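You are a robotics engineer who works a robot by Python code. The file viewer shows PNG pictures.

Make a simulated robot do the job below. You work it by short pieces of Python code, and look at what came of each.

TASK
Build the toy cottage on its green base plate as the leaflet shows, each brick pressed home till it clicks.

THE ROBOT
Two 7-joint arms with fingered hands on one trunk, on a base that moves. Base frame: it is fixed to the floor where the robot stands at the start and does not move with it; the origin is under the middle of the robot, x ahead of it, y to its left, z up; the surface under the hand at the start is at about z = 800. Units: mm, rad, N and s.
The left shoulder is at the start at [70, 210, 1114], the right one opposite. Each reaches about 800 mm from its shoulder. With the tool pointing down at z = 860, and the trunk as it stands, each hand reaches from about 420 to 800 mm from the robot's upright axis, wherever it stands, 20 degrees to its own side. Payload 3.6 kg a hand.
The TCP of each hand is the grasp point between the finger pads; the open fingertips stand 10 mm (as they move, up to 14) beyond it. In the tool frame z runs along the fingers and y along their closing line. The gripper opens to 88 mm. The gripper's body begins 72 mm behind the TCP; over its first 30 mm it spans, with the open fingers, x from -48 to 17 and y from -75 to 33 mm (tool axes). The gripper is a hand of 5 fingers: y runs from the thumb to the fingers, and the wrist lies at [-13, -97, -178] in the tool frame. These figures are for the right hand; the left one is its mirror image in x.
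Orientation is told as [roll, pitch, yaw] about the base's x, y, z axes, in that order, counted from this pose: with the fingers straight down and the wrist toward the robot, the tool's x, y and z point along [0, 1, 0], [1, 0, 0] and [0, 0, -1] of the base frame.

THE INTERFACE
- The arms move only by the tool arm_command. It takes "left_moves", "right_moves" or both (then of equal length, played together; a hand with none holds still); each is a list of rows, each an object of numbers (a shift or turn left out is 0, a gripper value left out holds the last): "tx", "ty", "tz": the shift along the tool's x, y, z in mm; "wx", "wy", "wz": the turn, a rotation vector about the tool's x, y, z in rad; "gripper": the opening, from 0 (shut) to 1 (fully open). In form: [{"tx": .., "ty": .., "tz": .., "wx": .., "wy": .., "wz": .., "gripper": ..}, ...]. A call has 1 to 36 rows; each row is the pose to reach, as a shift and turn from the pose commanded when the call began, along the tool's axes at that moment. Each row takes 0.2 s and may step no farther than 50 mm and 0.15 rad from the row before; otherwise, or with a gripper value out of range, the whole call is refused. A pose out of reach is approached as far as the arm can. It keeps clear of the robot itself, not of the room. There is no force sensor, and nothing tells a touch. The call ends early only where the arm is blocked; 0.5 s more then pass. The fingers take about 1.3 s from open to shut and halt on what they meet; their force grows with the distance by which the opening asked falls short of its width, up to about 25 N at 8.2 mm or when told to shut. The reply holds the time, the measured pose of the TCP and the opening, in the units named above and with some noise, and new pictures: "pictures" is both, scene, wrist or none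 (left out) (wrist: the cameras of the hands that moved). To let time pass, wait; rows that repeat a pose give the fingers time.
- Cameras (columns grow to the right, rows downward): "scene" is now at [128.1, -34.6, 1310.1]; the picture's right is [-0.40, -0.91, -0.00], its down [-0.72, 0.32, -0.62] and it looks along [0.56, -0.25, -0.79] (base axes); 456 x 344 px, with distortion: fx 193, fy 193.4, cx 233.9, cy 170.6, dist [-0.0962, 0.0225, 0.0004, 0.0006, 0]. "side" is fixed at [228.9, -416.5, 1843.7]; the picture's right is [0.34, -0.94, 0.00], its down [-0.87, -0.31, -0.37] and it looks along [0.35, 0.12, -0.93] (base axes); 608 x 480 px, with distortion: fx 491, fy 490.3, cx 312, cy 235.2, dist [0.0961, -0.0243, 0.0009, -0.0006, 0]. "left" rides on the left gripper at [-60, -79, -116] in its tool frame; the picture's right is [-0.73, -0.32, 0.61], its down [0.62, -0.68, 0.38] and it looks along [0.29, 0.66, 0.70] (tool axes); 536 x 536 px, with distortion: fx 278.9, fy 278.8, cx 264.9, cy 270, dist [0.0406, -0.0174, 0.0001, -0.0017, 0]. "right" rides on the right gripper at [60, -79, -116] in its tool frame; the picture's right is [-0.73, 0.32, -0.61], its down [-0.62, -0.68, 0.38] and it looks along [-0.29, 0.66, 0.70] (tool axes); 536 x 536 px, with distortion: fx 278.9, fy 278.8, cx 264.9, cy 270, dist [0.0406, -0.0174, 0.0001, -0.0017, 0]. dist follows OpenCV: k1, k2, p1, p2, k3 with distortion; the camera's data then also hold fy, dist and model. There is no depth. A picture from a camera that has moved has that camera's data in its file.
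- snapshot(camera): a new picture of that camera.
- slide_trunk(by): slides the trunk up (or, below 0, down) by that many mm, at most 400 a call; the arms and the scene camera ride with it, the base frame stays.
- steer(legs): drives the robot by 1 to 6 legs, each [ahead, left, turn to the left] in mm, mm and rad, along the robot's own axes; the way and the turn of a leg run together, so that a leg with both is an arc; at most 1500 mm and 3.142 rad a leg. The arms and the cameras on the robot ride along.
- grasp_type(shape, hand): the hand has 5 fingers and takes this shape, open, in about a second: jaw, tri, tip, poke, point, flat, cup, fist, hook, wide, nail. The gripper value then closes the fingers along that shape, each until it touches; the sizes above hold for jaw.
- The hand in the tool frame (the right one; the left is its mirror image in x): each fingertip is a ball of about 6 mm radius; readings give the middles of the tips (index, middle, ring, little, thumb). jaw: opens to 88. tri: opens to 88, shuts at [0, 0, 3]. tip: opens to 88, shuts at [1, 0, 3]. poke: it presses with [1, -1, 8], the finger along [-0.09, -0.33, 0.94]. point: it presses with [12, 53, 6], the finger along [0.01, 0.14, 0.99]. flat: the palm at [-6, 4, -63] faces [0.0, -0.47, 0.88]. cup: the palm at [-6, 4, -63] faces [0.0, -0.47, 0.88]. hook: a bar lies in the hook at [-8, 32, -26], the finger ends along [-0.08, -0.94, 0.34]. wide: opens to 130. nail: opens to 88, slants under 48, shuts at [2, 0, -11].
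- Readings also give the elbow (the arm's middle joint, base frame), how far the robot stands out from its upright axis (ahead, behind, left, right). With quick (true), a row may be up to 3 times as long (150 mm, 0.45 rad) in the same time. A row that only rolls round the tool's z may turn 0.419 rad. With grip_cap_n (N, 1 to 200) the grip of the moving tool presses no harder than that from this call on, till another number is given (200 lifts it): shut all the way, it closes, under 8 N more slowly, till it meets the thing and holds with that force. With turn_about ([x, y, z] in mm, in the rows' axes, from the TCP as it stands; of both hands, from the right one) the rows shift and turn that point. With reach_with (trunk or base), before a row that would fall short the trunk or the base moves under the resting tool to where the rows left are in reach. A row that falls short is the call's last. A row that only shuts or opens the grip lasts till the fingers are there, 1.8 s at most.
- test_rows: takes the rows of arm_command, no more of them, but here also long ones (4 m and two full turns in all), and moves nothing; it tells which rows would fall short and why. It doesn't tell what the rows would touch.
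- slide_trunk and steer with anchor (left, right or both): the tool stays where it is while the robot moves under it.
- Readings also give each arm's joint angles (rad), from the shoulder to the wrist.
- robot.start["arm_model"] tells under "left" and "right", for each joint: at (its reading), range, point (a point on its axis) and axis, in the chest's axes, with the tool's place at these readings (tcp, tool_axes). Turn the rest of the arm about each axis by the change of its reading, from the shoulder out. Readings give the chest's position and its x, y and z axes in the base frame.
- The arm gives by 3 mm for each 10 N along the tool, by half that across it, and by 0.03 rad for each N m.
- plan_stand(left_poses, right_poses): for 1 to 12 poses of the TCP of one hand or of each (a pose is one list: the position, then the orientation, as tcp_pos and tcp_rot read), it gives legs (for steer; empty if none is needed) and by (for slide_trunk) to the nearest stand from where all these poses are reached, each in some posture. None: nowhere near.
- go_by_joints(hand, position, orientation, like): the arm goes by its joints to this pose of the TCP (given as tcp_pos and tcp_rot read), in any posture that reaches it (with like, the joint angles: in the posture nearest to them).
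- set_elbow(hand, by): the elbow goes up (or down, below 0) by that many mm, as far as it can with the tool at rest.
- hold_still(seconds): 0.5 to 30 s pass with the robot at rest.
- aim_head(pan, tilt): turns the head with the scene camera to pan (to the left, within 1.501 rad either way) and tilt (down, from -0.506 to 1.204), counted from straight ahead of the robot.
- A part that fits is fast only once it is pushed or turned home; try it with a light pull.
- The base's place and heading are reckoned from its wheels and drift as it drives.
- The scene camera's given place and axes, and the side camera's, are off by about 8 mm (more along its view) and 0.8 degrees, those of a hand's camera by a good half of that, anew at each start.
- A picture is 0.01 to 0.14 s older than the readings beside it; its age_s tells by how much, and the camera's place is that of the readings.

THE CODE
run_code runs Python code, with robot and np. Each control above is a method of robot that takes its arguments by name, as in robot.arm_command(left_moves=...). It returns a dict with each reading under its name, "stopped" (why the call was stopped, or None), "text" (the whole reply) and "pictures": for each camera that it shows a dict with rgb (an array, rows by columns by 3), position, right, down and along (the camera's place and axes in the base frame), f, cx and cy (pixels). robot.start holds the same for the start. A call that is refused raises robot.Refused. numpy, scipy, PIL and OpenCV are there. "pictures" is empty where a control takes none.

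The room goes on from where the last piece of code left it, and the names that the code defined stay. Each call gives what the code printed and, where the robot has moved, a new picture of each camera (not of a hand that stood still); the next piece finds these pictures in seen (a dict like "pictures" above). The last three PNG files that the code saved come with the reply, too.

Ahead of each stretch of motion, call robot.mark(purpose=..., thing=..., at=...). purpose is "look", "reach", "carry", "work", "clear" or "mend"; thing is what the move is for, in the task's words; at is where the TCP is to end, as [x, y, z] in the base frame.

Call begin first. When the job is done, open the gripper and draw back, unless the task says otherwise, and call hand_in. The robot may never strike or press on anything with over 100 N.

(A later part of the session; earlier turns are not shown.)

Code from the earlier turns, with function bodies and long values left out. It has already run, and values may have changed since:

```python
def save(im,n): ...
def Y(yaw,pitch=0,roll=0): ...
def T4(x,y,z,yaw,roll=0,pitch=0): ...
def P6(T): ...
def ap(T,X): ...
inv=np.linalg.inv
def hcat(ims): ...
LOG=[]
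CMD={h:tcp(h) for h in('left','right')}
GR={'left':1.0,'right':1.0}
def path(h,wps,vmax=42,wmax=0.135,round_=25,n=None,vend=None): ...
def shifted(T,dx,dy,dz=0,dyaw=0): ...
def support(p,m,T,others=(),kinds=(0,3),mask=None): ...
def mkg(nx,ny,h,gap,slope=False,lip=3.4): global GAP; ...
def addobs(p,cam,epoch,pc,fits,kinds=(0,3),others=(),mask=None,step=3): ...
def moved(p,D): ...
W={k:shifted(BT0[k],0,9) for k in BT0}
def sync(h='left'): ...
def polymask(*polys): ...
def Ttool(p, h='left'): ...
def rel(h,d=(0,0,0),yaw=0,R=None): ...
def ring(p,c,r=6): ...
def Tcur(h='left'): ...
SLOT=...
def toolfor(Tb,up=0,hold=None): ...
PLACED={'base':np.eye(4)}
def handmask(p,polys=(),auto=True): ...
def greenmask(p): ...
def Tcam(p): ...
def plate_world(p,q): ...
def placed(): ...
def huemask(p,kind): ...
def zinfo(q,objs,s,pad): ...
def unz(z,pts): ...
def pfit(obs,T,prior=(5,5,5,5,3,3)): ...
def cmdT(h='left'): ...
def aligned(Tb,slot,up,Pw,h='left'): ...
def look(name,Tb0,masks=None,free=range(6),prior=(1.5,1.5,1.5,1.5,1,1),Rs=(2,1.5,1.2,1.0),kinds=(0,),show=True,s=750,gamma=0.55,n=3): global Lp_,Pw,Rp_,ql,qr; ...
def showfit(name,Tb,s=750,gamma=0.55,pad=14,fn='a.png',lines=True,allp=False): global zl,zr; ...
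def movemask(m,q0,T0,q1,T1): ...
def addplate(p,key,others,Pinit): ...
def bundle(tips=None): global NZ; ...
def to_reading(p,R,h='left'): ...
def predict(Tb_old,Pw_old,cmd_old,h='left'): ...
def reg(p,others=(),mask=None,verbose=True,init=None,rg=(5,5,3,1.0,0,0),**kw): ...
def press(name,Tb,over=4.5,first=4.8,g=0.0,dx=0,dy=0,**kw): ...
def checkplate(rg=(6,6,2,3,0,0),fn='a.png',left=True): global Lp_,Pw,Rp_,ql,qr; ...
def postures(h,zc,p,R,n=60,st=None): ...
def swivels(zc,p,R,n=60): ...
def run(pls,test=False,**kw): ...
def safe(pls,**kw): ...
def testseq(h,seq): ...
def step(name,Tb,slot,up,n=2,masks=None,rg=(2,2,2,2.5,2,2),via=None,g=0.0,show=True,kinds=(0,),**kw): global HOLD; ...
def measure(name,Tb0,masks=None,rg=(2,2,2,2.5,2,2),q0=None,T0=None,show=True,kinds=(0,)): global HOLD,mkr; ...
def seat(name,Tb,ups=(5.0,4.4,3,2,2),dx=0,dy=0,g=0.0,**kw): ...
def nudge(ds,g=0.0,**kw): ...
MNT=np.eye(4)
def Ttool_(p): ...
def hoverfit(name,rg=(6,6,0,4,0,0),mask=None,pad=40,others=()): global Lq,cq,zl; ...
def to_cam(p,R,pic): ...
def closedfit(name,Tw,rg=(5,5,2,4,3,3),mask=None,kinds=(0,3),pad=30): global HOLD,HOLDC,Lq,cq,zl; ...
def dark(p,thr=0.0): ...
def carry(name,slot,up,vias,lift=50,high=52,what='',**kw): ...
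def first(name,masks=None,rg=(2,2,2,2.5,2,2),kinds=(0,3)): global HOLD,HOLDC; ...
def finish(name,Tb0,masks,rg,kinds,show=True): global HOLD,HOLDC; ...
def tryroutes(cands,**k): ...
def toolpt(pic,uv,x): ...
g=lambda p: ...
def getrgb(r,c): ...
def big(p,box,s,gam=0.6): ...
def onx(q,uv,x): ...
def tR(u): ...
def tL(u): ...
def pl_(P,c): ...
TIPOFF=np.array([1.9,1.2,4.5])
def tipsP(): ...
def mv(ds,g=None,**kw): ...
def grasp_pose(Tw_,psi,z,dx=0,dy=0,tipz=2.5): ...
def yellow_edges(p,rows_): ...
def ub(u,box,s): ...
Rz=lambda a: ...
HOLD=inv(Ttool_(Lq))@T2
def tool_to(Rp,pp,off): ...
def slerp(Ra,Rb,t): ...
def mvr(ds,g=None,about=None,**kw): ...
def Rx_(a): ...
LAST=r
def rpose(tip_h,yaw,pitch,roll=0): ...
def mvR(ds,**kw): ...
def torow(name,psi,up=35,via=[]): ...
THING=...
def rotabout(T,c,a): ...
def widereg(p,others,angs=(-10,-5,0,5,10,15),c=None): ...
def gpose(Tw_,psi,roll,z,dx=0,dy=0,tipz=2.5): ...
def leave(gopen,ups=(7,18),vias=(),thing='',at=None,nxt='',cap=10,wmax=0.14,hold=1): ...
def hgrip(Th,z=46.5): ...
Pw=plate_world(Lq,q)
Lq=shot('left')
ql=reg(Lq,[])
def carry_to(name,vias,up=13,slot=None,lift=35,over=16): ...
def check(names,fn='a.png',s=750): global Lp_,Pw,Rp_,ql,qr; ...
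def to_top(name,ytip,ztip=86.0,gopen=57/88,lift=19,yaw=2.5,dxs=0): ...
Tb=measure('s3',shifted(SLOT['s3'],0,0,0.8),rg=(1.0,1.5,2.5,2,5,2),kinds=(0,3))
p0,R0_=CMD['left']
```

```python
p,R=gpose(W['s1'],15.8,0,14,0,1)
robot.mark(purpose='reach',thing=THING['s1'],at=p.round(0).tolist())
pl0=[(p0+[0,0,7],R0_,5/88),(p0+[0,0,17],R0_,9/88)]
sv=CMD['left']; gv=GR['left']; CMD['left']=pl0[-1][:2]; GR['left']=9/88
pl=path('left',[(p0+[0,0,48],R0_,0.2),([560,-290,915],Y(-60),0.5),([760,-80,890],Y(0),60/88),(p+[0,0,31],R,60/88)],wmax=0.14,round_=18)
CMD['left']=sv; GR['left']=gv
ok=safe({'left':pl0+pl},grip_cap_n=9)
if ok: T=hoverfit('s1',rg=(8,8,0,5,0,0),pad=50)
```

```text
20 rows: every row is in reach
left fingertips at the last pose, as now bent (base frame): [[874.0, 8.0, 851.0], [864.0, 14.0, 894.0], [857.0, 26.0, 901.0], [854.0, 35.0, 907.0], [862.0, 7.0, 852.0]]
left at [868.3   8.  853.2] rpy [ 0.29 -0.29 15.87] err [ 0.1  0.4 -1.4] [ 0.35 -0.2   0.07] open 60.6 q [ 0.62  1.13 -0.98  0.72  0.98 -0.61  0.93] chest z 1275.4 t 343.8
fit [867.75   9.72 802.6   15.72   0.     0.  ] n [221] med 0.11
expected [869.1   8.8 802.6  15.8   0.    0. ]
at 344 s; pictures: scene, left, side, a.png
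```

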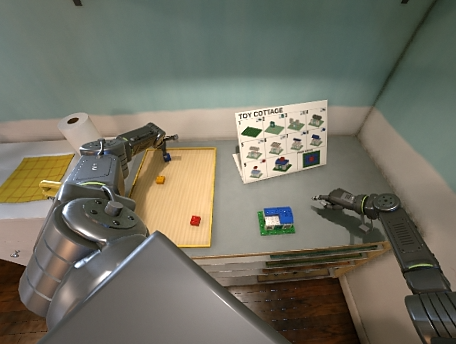

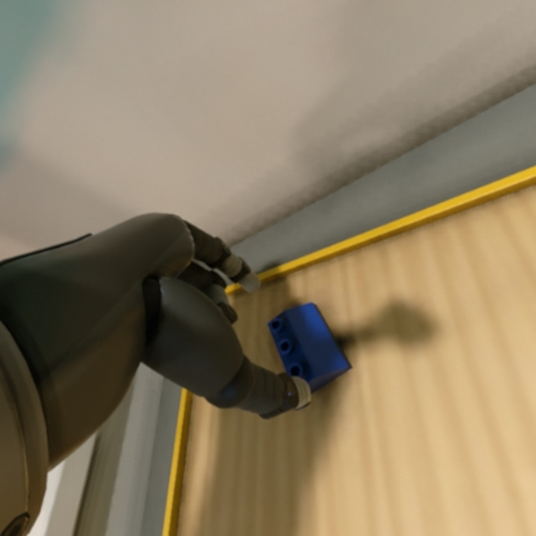

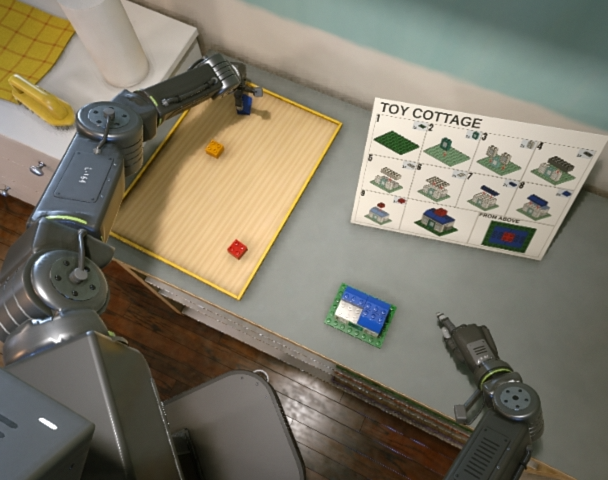

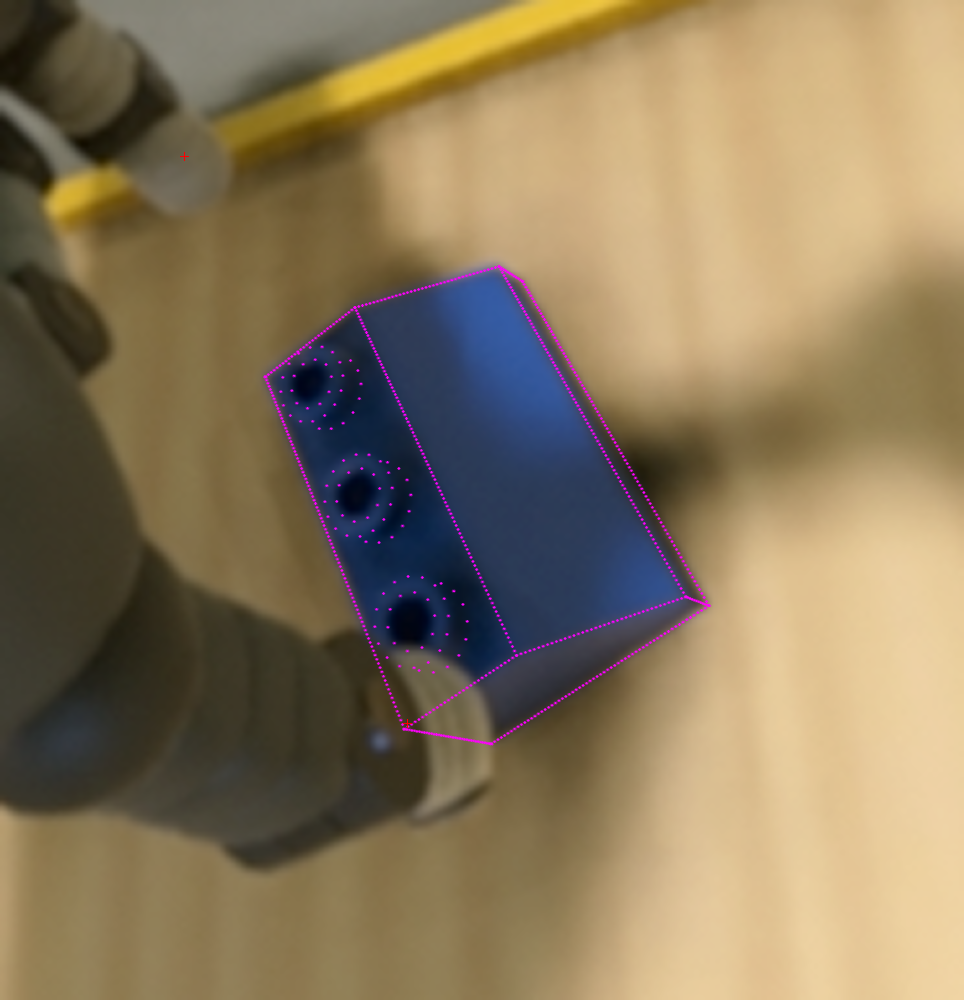

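```python
W['s1']=T
p,R=gpose(T,P6(T)[3],0,14.6,0,0.8,tipz=2.7)
pc,Rc_=to_cam(p,R,Lq)
pl=path('left',[(pc+[0,0,15],Rc_,58/88),(pc,Rc_,58/88)],n=4,round_=5)
ok=safe({'left':pl},grip_cap_n=9)
if ok:
    T1=hoverfit('s1',rg=(4,4,0,3,0,0),pad=40); a=Ttool_(Lq); print(LAST['left_fingertips'])
    print('true tips',ap(inv(T1)@a,np.array(LAST['left_fingertips'])+TIPOFF)[[0,4]].round(1))
    print('nominal closed',ap(inv(T1)@a,np.array([[0,26.5,3.0],[0,-28,2.3]])+TIPOFF).round(1))
```

```text
4 rows: every row is in reach
left fingertips at the last pose, as now bent (base frame): [[901.0, 16.0, 822.0], [862.0, 12.0, 865.0], [855.0, 25.0, 872.0], [853.0, 34.0, 877.0], [832.0, -4.0, 822.0]]
left at [867.    6.  823.7] rpy [-0.34  0.23 15.81] err [ 1.1  0.2 -1.6] [0.01 0.07 0.04] open 58.8 q [ 0.64  1.03 -0.96  0.55  1.02 -0.54  0.83] chest z 1275.4 t 345.2
fit [868.72   8.36 802.6   15.82   0.     0.  ] n [203] med 0.18
expected [867.8   9.7 802.6  15.7   0.    0. ]
[[0.4, 35.7, 2.5], [7.1, -3.1, -39.9], [21.3, -6.1, -47.5], [30.0, -6.2, -52.2], [0.2, -34.9, 3.6]]
true tips [[ 35.4   0.7  13.6]
 [-35.2   0.5  12.9]]
nominal closed [[ 26.2   0.3  13.2]
 [-28.3   0.3  14.1]]
at 345 s; pictures: scene, left, side, a.png
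```

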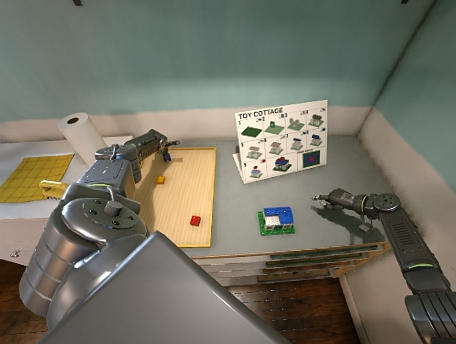

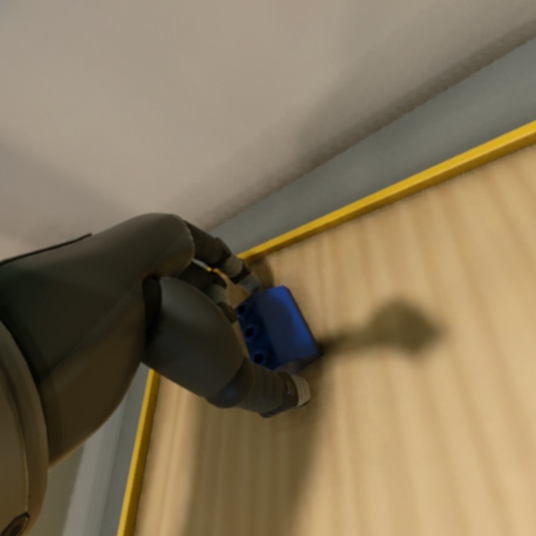

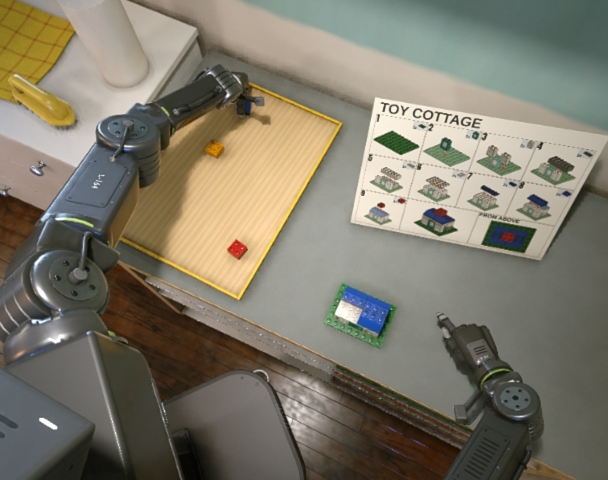

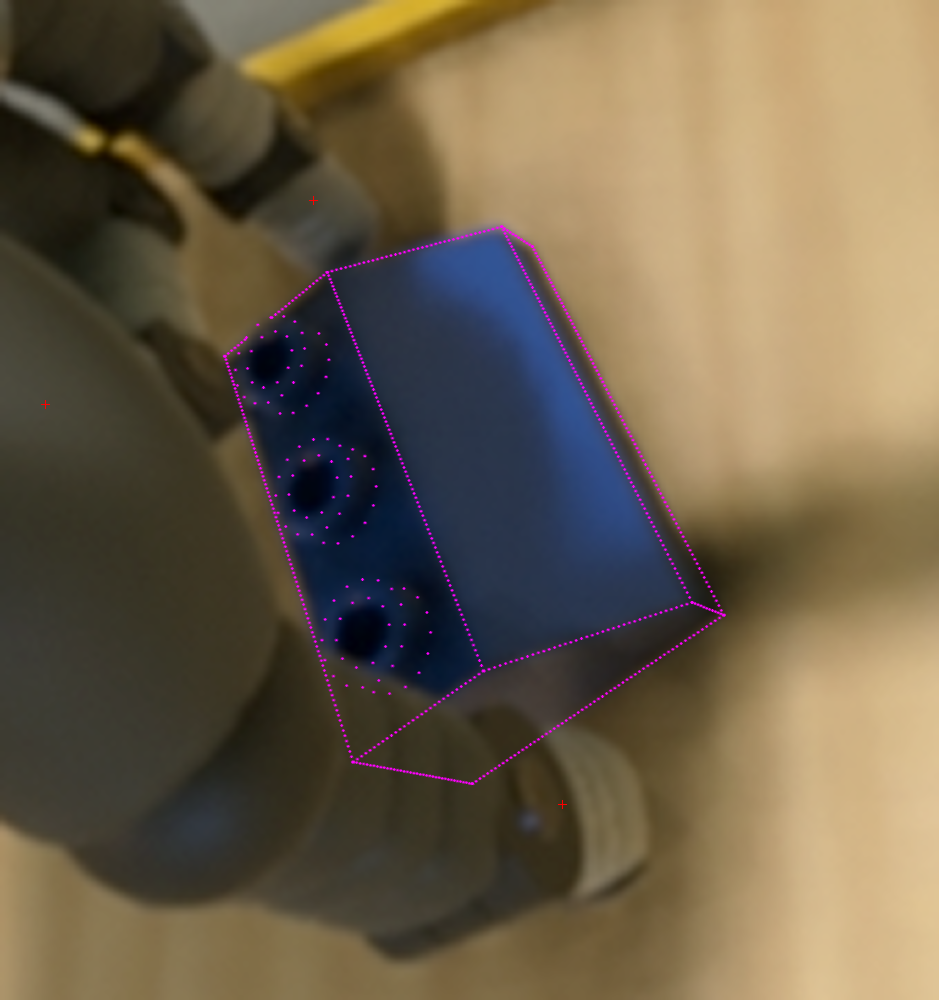

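```python
pc,Rc_=CMD['left']; pc=pc+T1[:3,:3]@np.array([0.5,0.1,1.3])
ok=safe({'left':[(pc,Rc_,52/88),(pc,Rc_,0.0)]},grip_cap_n=8)
T2=closedfit('s1',T1,rg=(4,4,0.5,4,3,2),pad=45)
print('true tips',ap(inv(HOLD),np.array(LAST['left_fingertips'])+TIPOFF)[[0,4]].round(1))
```

```text
2 rows: every row is in reach
left fingertips at the last pose, as now bent (base frame): [[901.0, 16.0, 823.0], [862.0, 13.0, 866.0], [856.0, 25.0, 873.0], [853.0, 34.0, 878.0], [834.0, -3.0, 823.0]]
left at [867.2   6.5 825.7] rpy [-0.23  0.23 15.81] err [ 0.9  0.5 -0.9] [0.12 0.1  0.04] open 42.7 q [ 0.64  1.03 -0.96  0.56  1.02 -0.55  0.83] chest z 1275.4 t 346.5
fit [864.88   7.75 802.4   15.28  -0.2    0.44] n [179] med 0.14
tips in brick frame [[26.3, -2.3, 19.9], [-2.2, 4.3, 64.4], [-5.5, 17.9, 71.7], [-5.6, 29.2, 76.2], [-29.2, -2.9, 19.4]]
true tips [[ 27.5  -0.4  15.4]
 [-28.   -1.   14.9]]
at 347 s; pictures: scene, left, side, a.png
```

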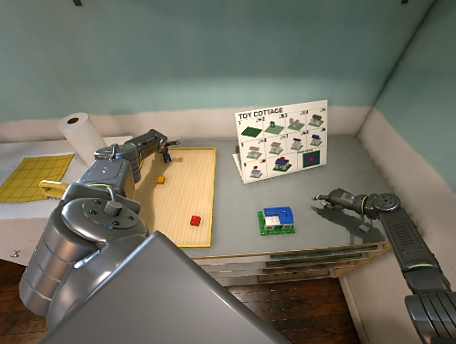

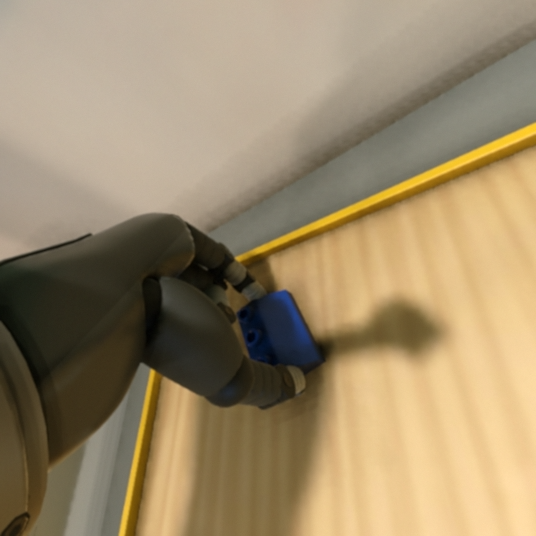

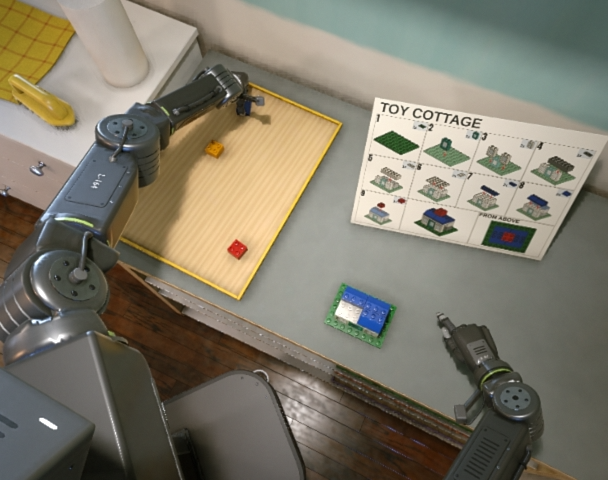

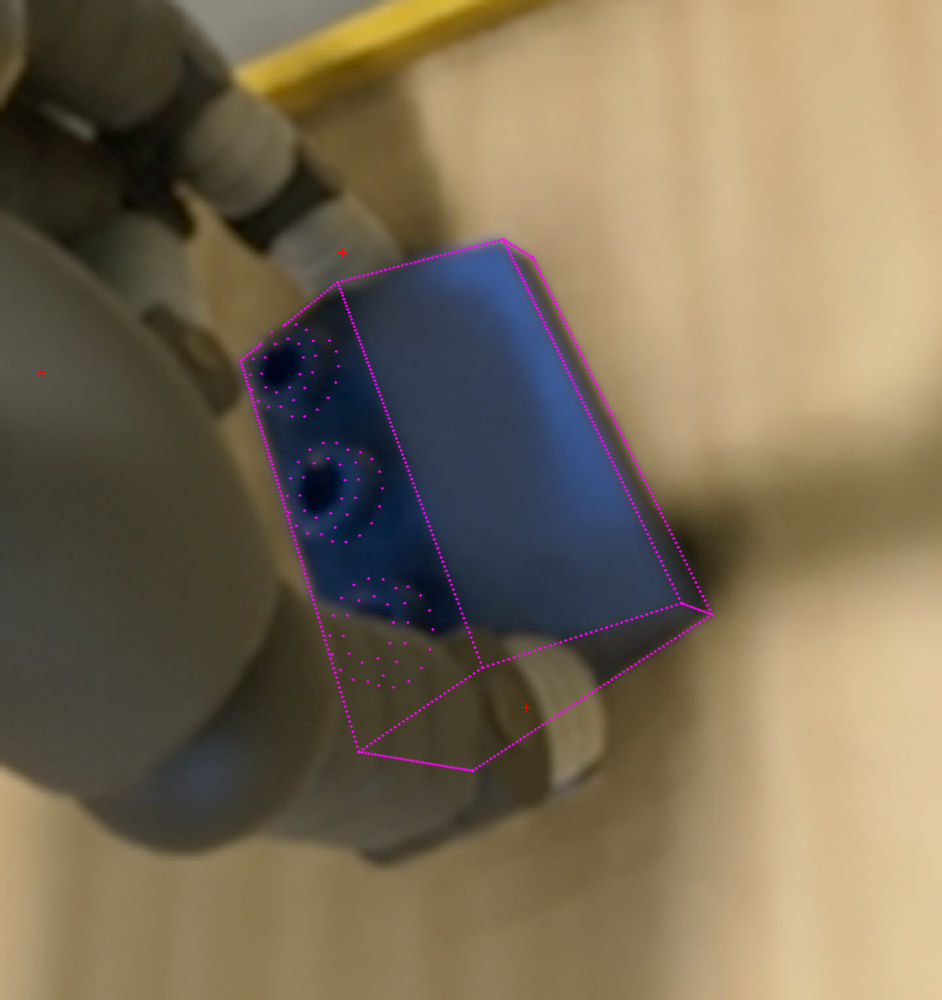

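```python
H0=HOLD.copy()
p0,R0_=CMD['left']
robot.mark(purpose='carry',thing=THING['s1'],at=toolfor(W['base']@SLOT['s1'],4)[0].round(0).tolist())
ok=safe({'left':[(p0+[0,0,4],R0_,0.0),(p0+[0,0,11],R0_,0.0)]})
T3=closedfit('s1',Tcur()@HOLD,rg=(3,3,2,3,3,2),pad=45)
print('shift in hand',P6(inv(H0)@HOLD).round(2),'true tips',ap(inv(HOLD),np.array(LAST['left_fingertips'])+TIPOFF)[[0,4]].round(1))
save(hcat([big(LOG[-2],(220,260,340,420),5),big(LOG[-1],(220,260,340,420),5)]),'b.png')
```

```text
2 rows: every row is in reach
left fingertips at the last pose, as now bent (base frame): [[891.0, 13.0, 834.0], [862.0, 13.0, 879.0], [856.0, 25.0, 886.0], [853.0, 34.0, 891.0], [838.0, -2.0, 834.0]]
left at [865.1   5.  836. ] rpy [-0.23  0.23 15.81] err [-1.2 -1.  -1.6] [0.12 0.1  0.04] open 40.8 q [ 0.62  1.08 -0.96  0.65  0.99 -0.58  0.9 ] chest z 1275.4 t 347.7
fit [863.85   8.1  812.55  15.61  -0.17  -0.03] n [184] med 0.12
tips in brick frame [[26.7, -2.7, 19.9], [-1.5, 3.9, 71.8], [-4.4, 16.9, 76.7], [-3.7, 28.3, 80.7], [-30.5, -3.2, 20.1]]
shift in hand [-0.25  0.28 -0.19  0.29 -0.02 -0.49] true tips [[ 27.8  -0.8  15.4]
 [-29.4  -1.3  15.6]]
at 348 s; pictures: scene, left, side, a.png, b.png
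```

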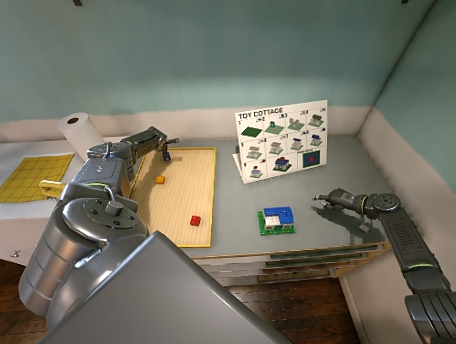

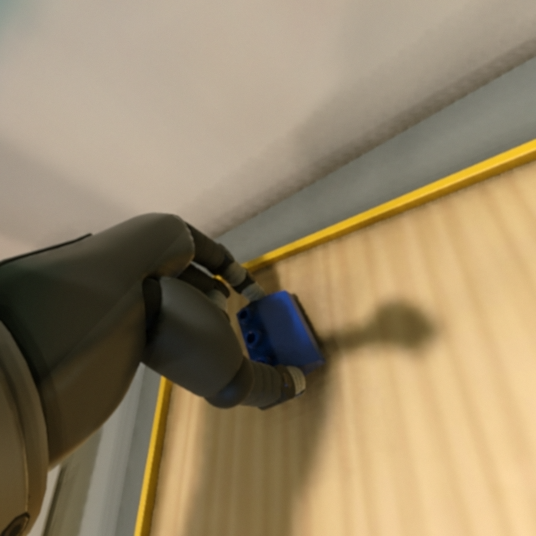

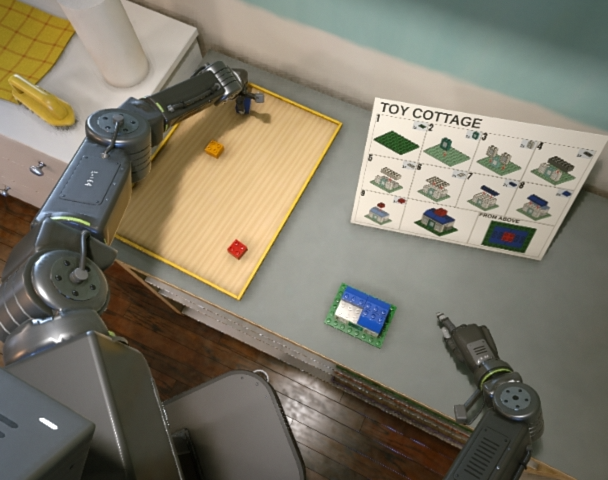

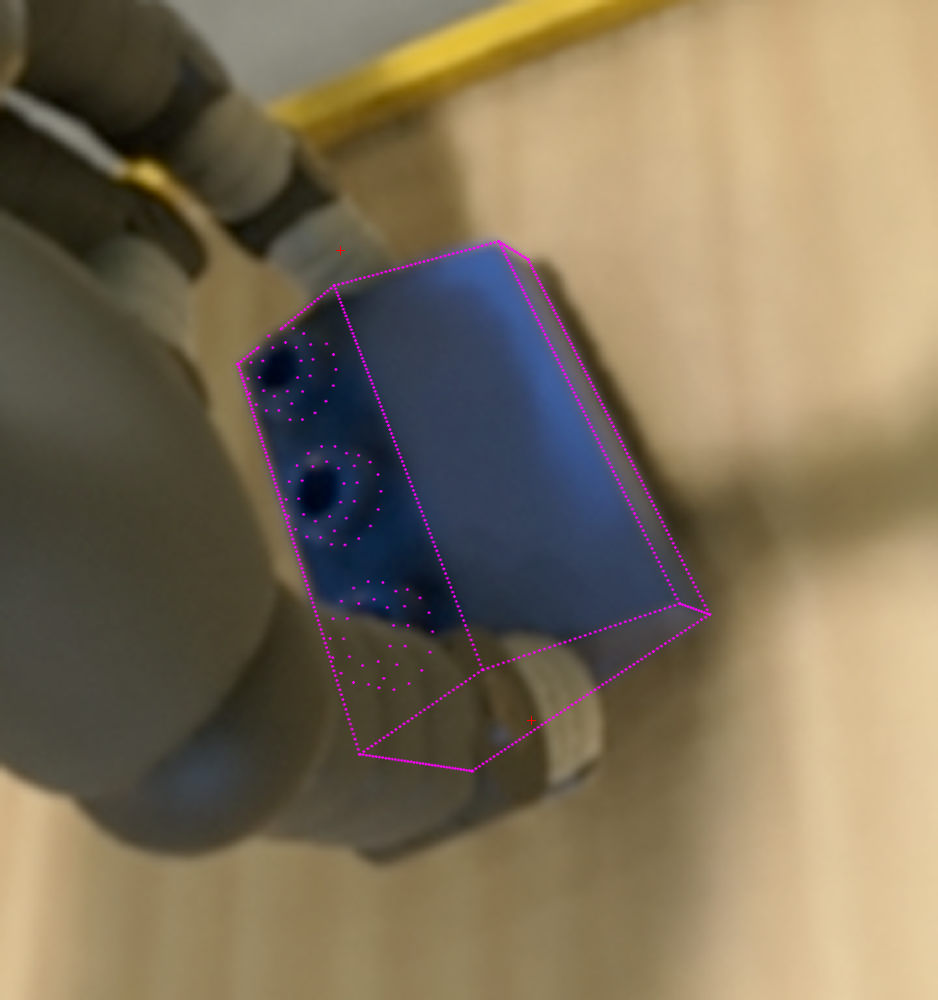

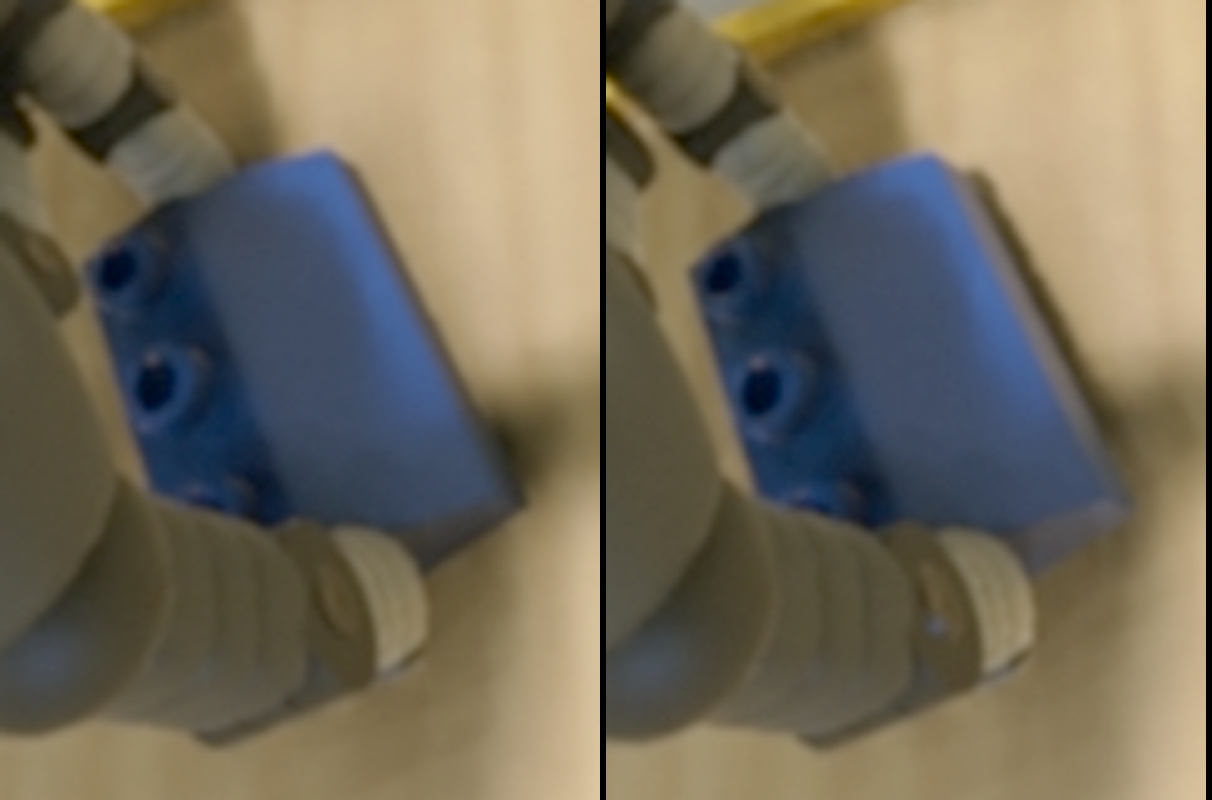

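```python
p1,R1=toolfor(W['base']@shifted(SLOT['s1'],-5,-11),14)
p0,R0_=CMD['left']
pl=path('left',[(p0+[-5,-2,25],R0_,0.0),([740,-100,875],Y(-8),0.0),([530,-315,915],Y(-70),0.0),(p1+[0,0,30],R1,0.0),(p1+[0,0,2],R1,0.0)],wmax=0.12,vmax=38,round_=18)
ok=safe({'left':pl})
if ok:
    Tb=first('s1',rg=(3,3,3,3,3,3))
    print(P6(Tb).round(2)); print(tipsP()[[0,4]].round(1), ap(inv(Tb),tipsP()[[0,4]]).round(1))
```

```text
20 rows: every row is in reach
left fingertips at the last pose, as now bent (base frame): [[441.0, -425.0, 880.0], [450.0, -398.0, 932.0], [463.0, -396.0, 937.0], [474.0, -398.0, 941.0], [446.0, -369.0, 880.0]]
left at [ 443.1 -400.1  882.5] rpy [  0.34   0.74 -94.82] err [ 1.5 -1.  -3.7] [ 0.47 -0.31  0.19] open 40.8 q [ 0.71  0.92 -1.25  2.    0.8  -0.8   0.24] chest z 1275.9 t 353.0
reg left [ 0.04  0.03 -0.01 -0.01  0.01 -0.  ] n 1067 med 0.28
reg right [-0.    0.01  0.01 -0.    0.   -0.  ] n 1700 med 0.22
plate [ 470.68 -430.17  796.13  -94.14   -0.31    0.6 ] [ 472.04 -431.39  796.19  -94.28   -0.04   -0.09]
rigid [-31.49 -27.81  63.59  -0.82   0.55  -0.1 ]
fit [-31.65 -27.88  64.32  -0.81   0.78   0.48] n [175, 131] med 0.23
tips [[0.0, 25.4, 2.7], [6.8, -1.7, -50.0], [-0.5, -29.7, 3.5]] reg tilt [-0.31  0.6 ]
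split 696
[-31.65 -27.88  64.32  -0.81   0.78   0.48]
[[ -3.7 -29.2  79. ]
 [-58.8 -29.1  78.3]] [[ 27.9  -0.7  14.9]
 [-27.2  -1.4  13.8]]
at 353 s; pictures: scene, left, side, a.png
```

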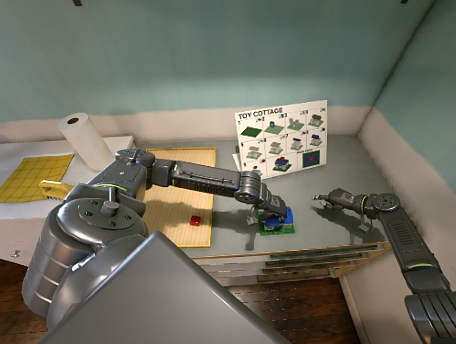

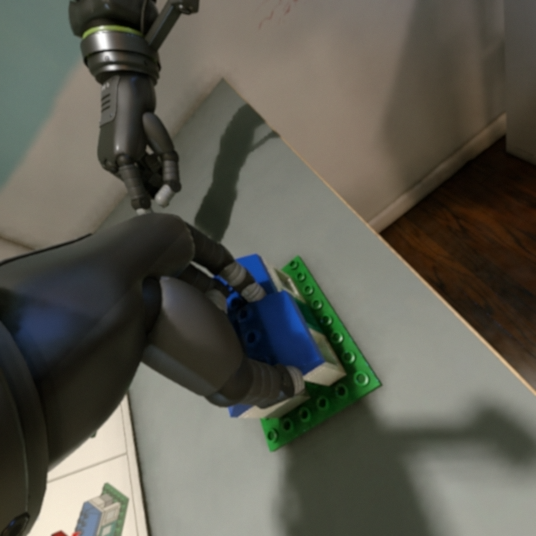

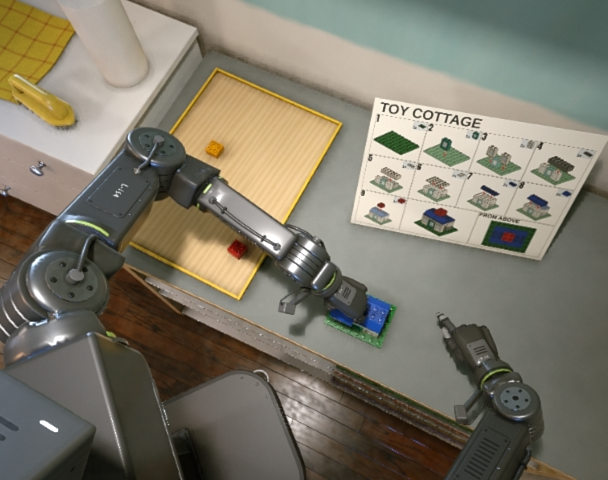

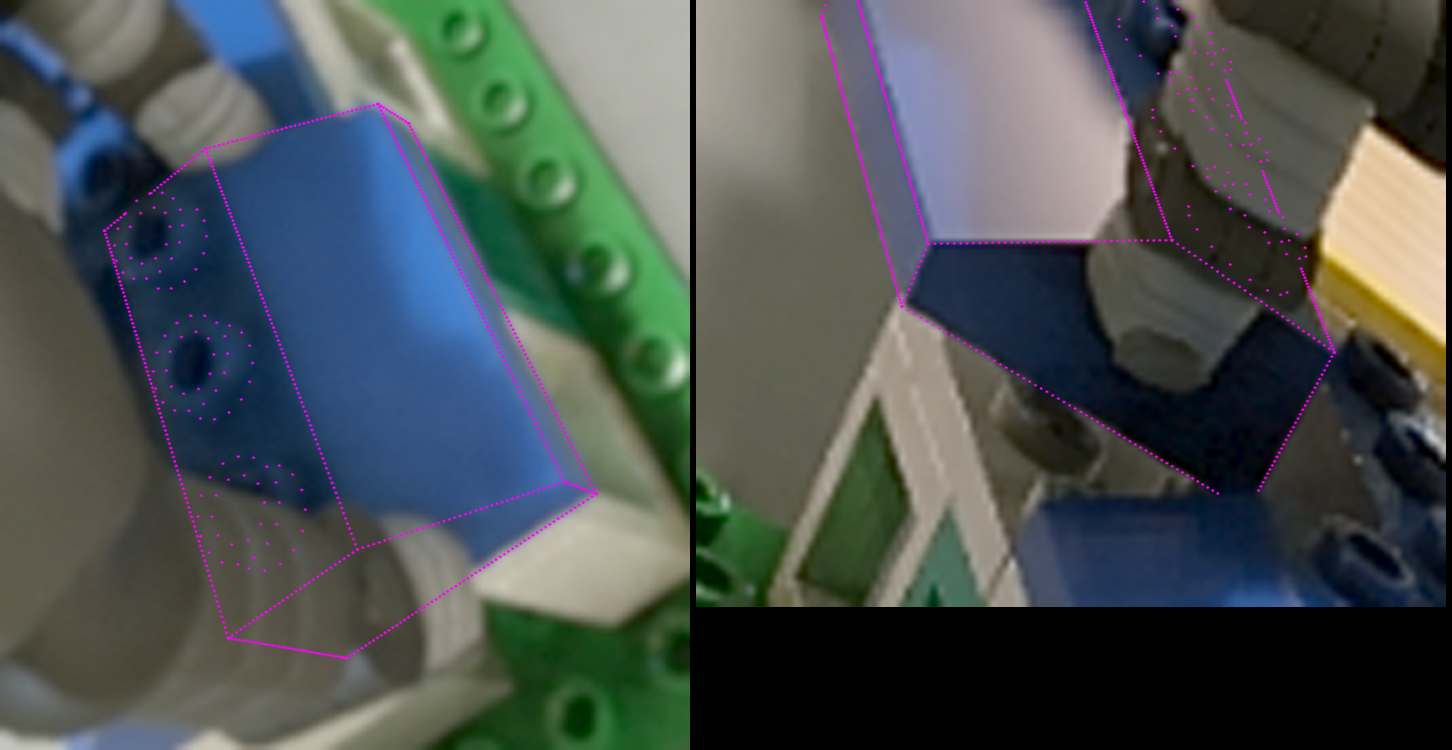

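```python
sl=shifted(SLOT['s1'],-0.6,-9.0)
pl=[(*aligned(Tb,shifted(sl,-3.0,-1.5),10.5,Pw),0.0),(*aligned(Tb,shifted(sl,-0.6,-0.4),7,Pw),0.0),(*aligned(Tb,sl,5.0,Pw),0.0)]
ok=safe({'left':pl})
Tb=measure('s1',shifted(sl,0,0,5),kinds=(0,3))
print(P6(Tb).round(2)); print(tipsP()[[0,4]].round(1))
```

```text
3 rows: every row is in reach
left fingertips at the last pose, as now bent (base frame): [[444.0, -432.0, 872.0], [454.0, -405.0, 925.0], [468.0, -404.0, 930.0], [478.0, -405.0, 934.0], [448.0, -377.0, 872.0]]
left at [ 445.  -404.8  876.8] rpy [ -0.74  -0.11 -94.14] err [ 0.7  1.4 -1.2] [0.11 0.04 0.06] open 40.8 q [ 0.7   0.9  -1.25  1.95  0.82 -0.76  0.23] chest z 1275.9 t 354.0
reg left [ 0.04  0.03 -0.02 -0.01  0.01 -0.  ] n 1038 med 0.27
reg right [-0.    0.01 -0.   -0.   -0.   -0.  ] n 1674 med 0.21
plate [ 469.94 -432.58  796.61  -93.99   -0.5     0.4 ] [ 471.98 -431.23  796.16  -94.26   -0.05   -0.11]
fit [-24.96 -25.43  56.51  -0.27   0.31  -0.44] n [167, 154] med 0.33
by rigid hold [-27.7 -24.9  57.8  -0.3  -0.1  -0.2] tips [[0.0, 25.4, 2.7], [6.8, -1.7, -50.0], [-0.5, -29.7, 3.5]]
split 696
[-24.96 -25.43  56.51  -0.27   0.31  -0.44]
[[  2.9 -26.3  71.5]
 [-52.2 -26.8  70.1]]
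at 354 s; pictures: scene, left, side, a.png
```

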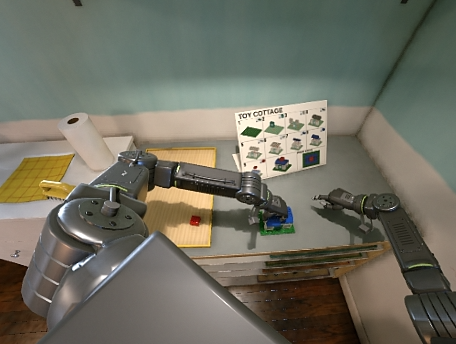

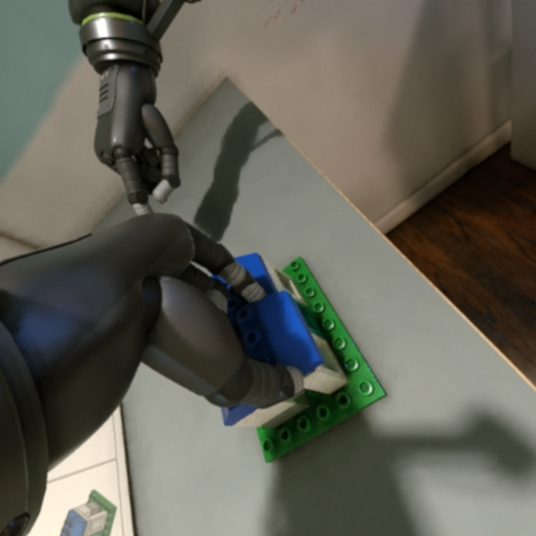

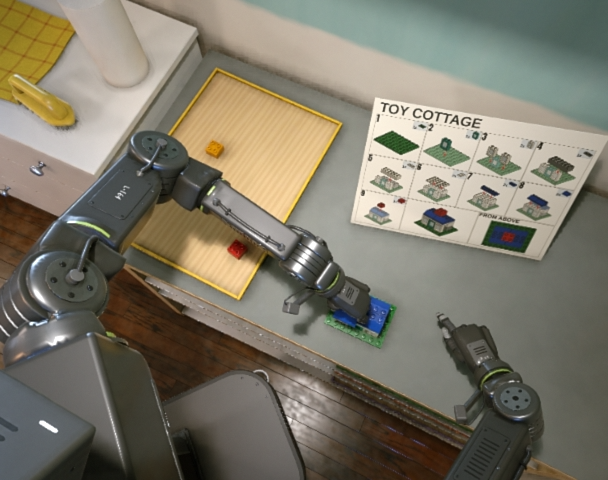

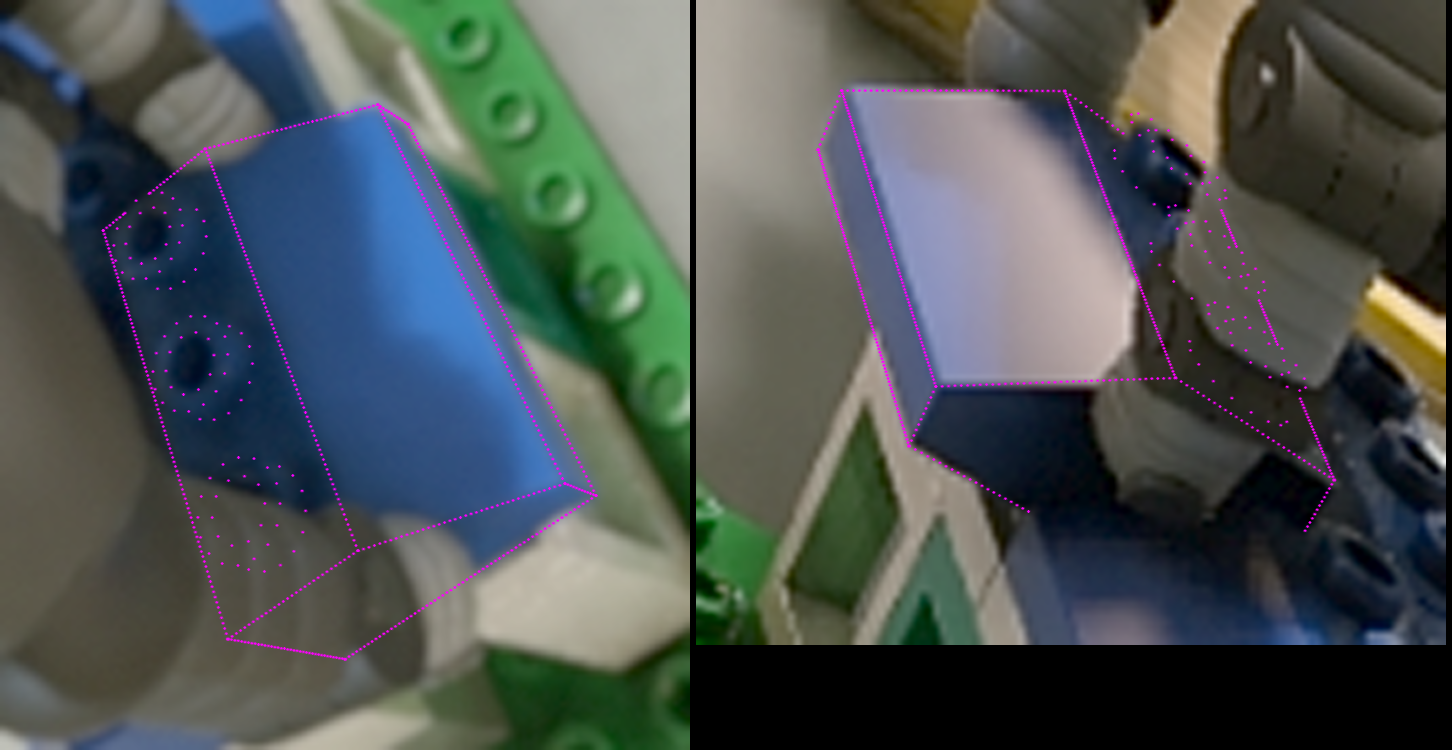

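```python
ok=mv([(0.6,0,-1.1),(0.6,0,-0.9)],g=[0.0,53/88])
robot.mark(purpose='reach',thing=THING['s1'],at=(CMD['left'][0]+Pw[:3,:3]@np.array([0,-26,-11])).round(0).tolist())
ok=mv([(0,-4,1.5),(0,-15,1.5),(0,-26,-1),(0.3,-27,-7,1),(0.5,-26,-10.5,1),(0.5,-25,-11,1)],g=[56/88,56/88,50/88,36/88,22/88,18/88])
Tb=measure('s1',T4(-24.3,-25.4,55.3,0),rg=(2,2,1,3,3,2),kinds=(0,3))
print(P6(Tb).round(2)); print(tipsP()[[0,4]].round(1), ap(inv(Tb),tipsP()[[0,4]]).round(1)); print(P6(Tcam(ql)@inv(MNT)).round(1))
```

```text
2 rows: every row is in reach
left fingertips at the last pose, as now bent (base frame): [[444.0, -432.0, 871.0], [454.0, -406.0, 924.0], [468.0, -405.0, 929.0], [478.0, -406.0, 933.0], [448.0, -377.0, 871.0]]
left at [ 445.8 -407.   874.7] rpy [ -0.74  -0.11 -94.14] err [ 1.5 -0.2 -2.4] [0.11 0.04 0.06] open 54.9 q [ 0.7   0.9  -1.25  1.95  0.82 -0.76  0.23] chest z 1275.9 t 356.3
6 rows: every row is in reach
left fingertips at the last pose, as now bent (base frame): [[419.0, -439.0, 860.0], [428.0, -404.0, 903.0], [443.0, -401.0, 910.0], [452.0, -401.0, 915.0], [423.0, -373.0, 860.0]]
left at [ 421.6 -407.8  863.6] rpy [ -0.8   -0.06 -92.93] err [ 2.4 -2.4 -2.8] [0.17 0.1  0.26] open 19.7 q [ 0.64  0.86 -1.25  1.98  0.68 -0.79  0.33] chest z 1275.9 t 358.1
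reg left [ 0.09  0.01  0.02  0.    0.02 -0.02] n 1026 med 0.29
reg right [ 0. -0. -0. -0. -0.  0.] n 1693 med 0.21
plate [ 472.23 -431.28  797.43  -93.77    0.01    0.26] [ 473.34 -432.42  796.14  -94.01   -0.02   -0.15]
fit [-25.92 -25.37  55.46  -1.53   0.33  -0.31] n [119, 89] med 0.18
by rigid hold [-18.9 -50.2  42.8   0.7  -0.3  -0.2] tips [[-0.9, 12.6, 1.9], [6.8, -3.3, -41.8], [0.3, -12.4, 2.3]]
split 635
[-25.92 -25.37  55.46  -1.53   0.33  -0.31]
[[ -9.1 -52.3  58.9]
 [-34.1 -51.5  58.4]] [[ 17.6 -26.5   3.5]
 [ -7.4 -26.3   3.1]]
[-22.9 -53.4  65.2  90.7 179.8   0.7]
at 358 s; pictures: scene, left, side, a.png
```

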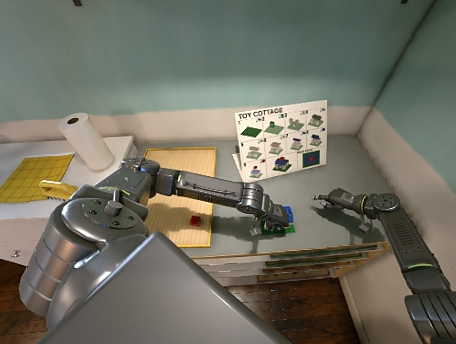

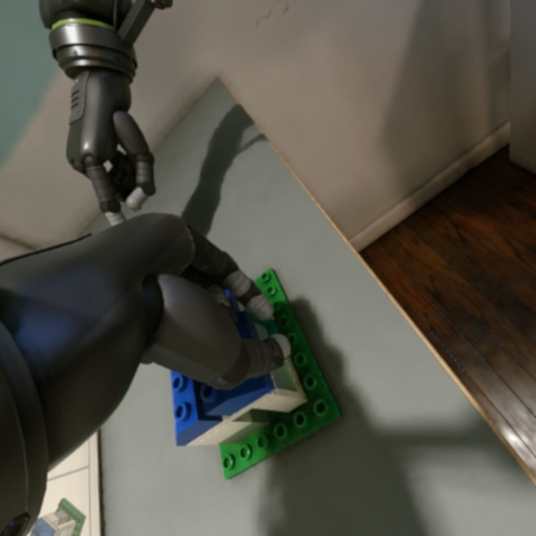

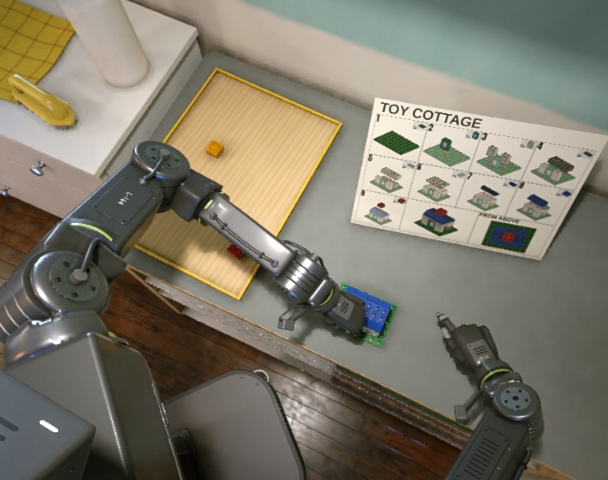

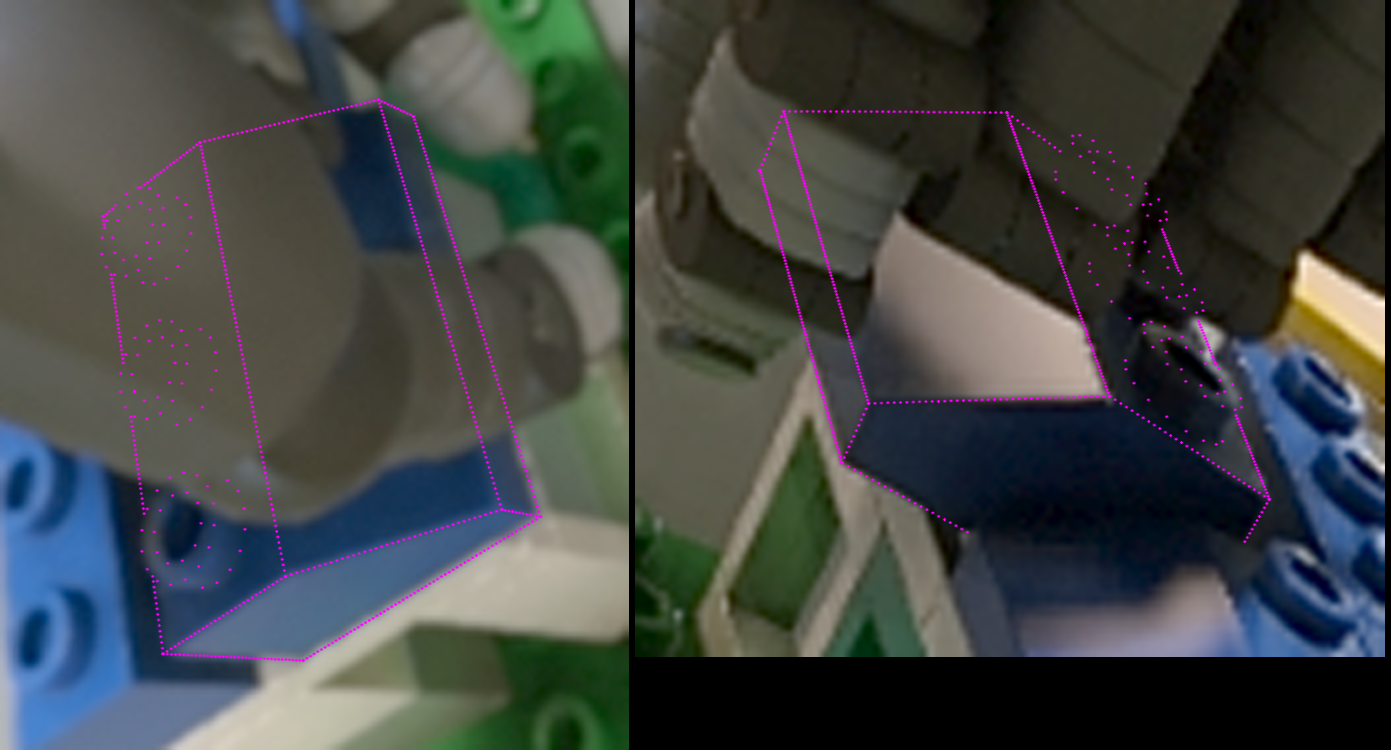

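```python
robot.mark(purpose='work',thing=THING['s1'],at=(CMD['left'][0]+Pw[:3,:3]@np.array([-2,14,0])).round(0).tolist())
ok=mv([(-3.5,1.5,0,1),(-4.0,3.5,0,1),(-3.7,5.5,0,1),(-3.1,7.6,0,1),(-2.6,9.6,0,1),(-2.2,11.2,0,1)])
Tb=measure('s1',T4(-24.3,-18.6,55.3,0),rg=(2,3,1,3,3,2),kinds=(0,3))
print(P6(Tb).round(2)); print(tipsP()[[0,4]].round(1), ap(inv(Tb),tipsP()[[0,4]]).round(1)); print(P6(Tcam(ql)@inv(MNT)).round(1))
```

```text
6 rows: every row is in reach
left fingertips at the last pose, as now bent (base frame): [[431.0, -417.0, 861.0], [440.0, -402.0, 904.0], [454.0, -399.0, 910.0], [464.0, -399.0, 916.0], [433.0, -393.0, 861.0]]
left at [ 432.9 -404.1  863.7] rpy [ -0.92  -0.06 -91.96] err [ 2.4 -0.1 -2.7] [0.17 0.22 0.23] open 19.8 q [ 0.64  0.88 -1.24  1.96  0.71 -0.78  0.32] chest z 1275.9 t 359.8
reg left [ 0.03  0.01 -0.01 -0.    0.01 -0.  ] n 1065 med 0.3
reg right [ 0.    0.01  0.   -0.    0.   -0.  ] n 1680 med 0.22
plate [ 472.3  -432.63  797.31  -93.68   -0.26    0.33] [ 473.34 -432.34  796.15  -94.02   -0.07   -0.12]
fit [-25.32 -17.86  54.58  -0.03   0.99  -0.92] n [99, 86] med 0.27
by rigid hold [-32.2 -14.8  55.5  -0.7   0.5  -0.4] tips [[0.2, 14.4, 2.6], [8.0, -2.9, -38.7], [0.1, -15.6, 1.9]]
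split 648
[-25.32 -17.86  54.58  -0.03   0.99  -0.92]
[[-10.4 -39.8  59.5]
 [-40.4 -40.8  60. ]] [[ 15.  -21.9   5.1]
 [-15.  -22.9   6.1]]
[-26.  -42.3  66.6  91.7 179.6   0.6]
at 360 s; pictures: scene, left, side, a.png
```

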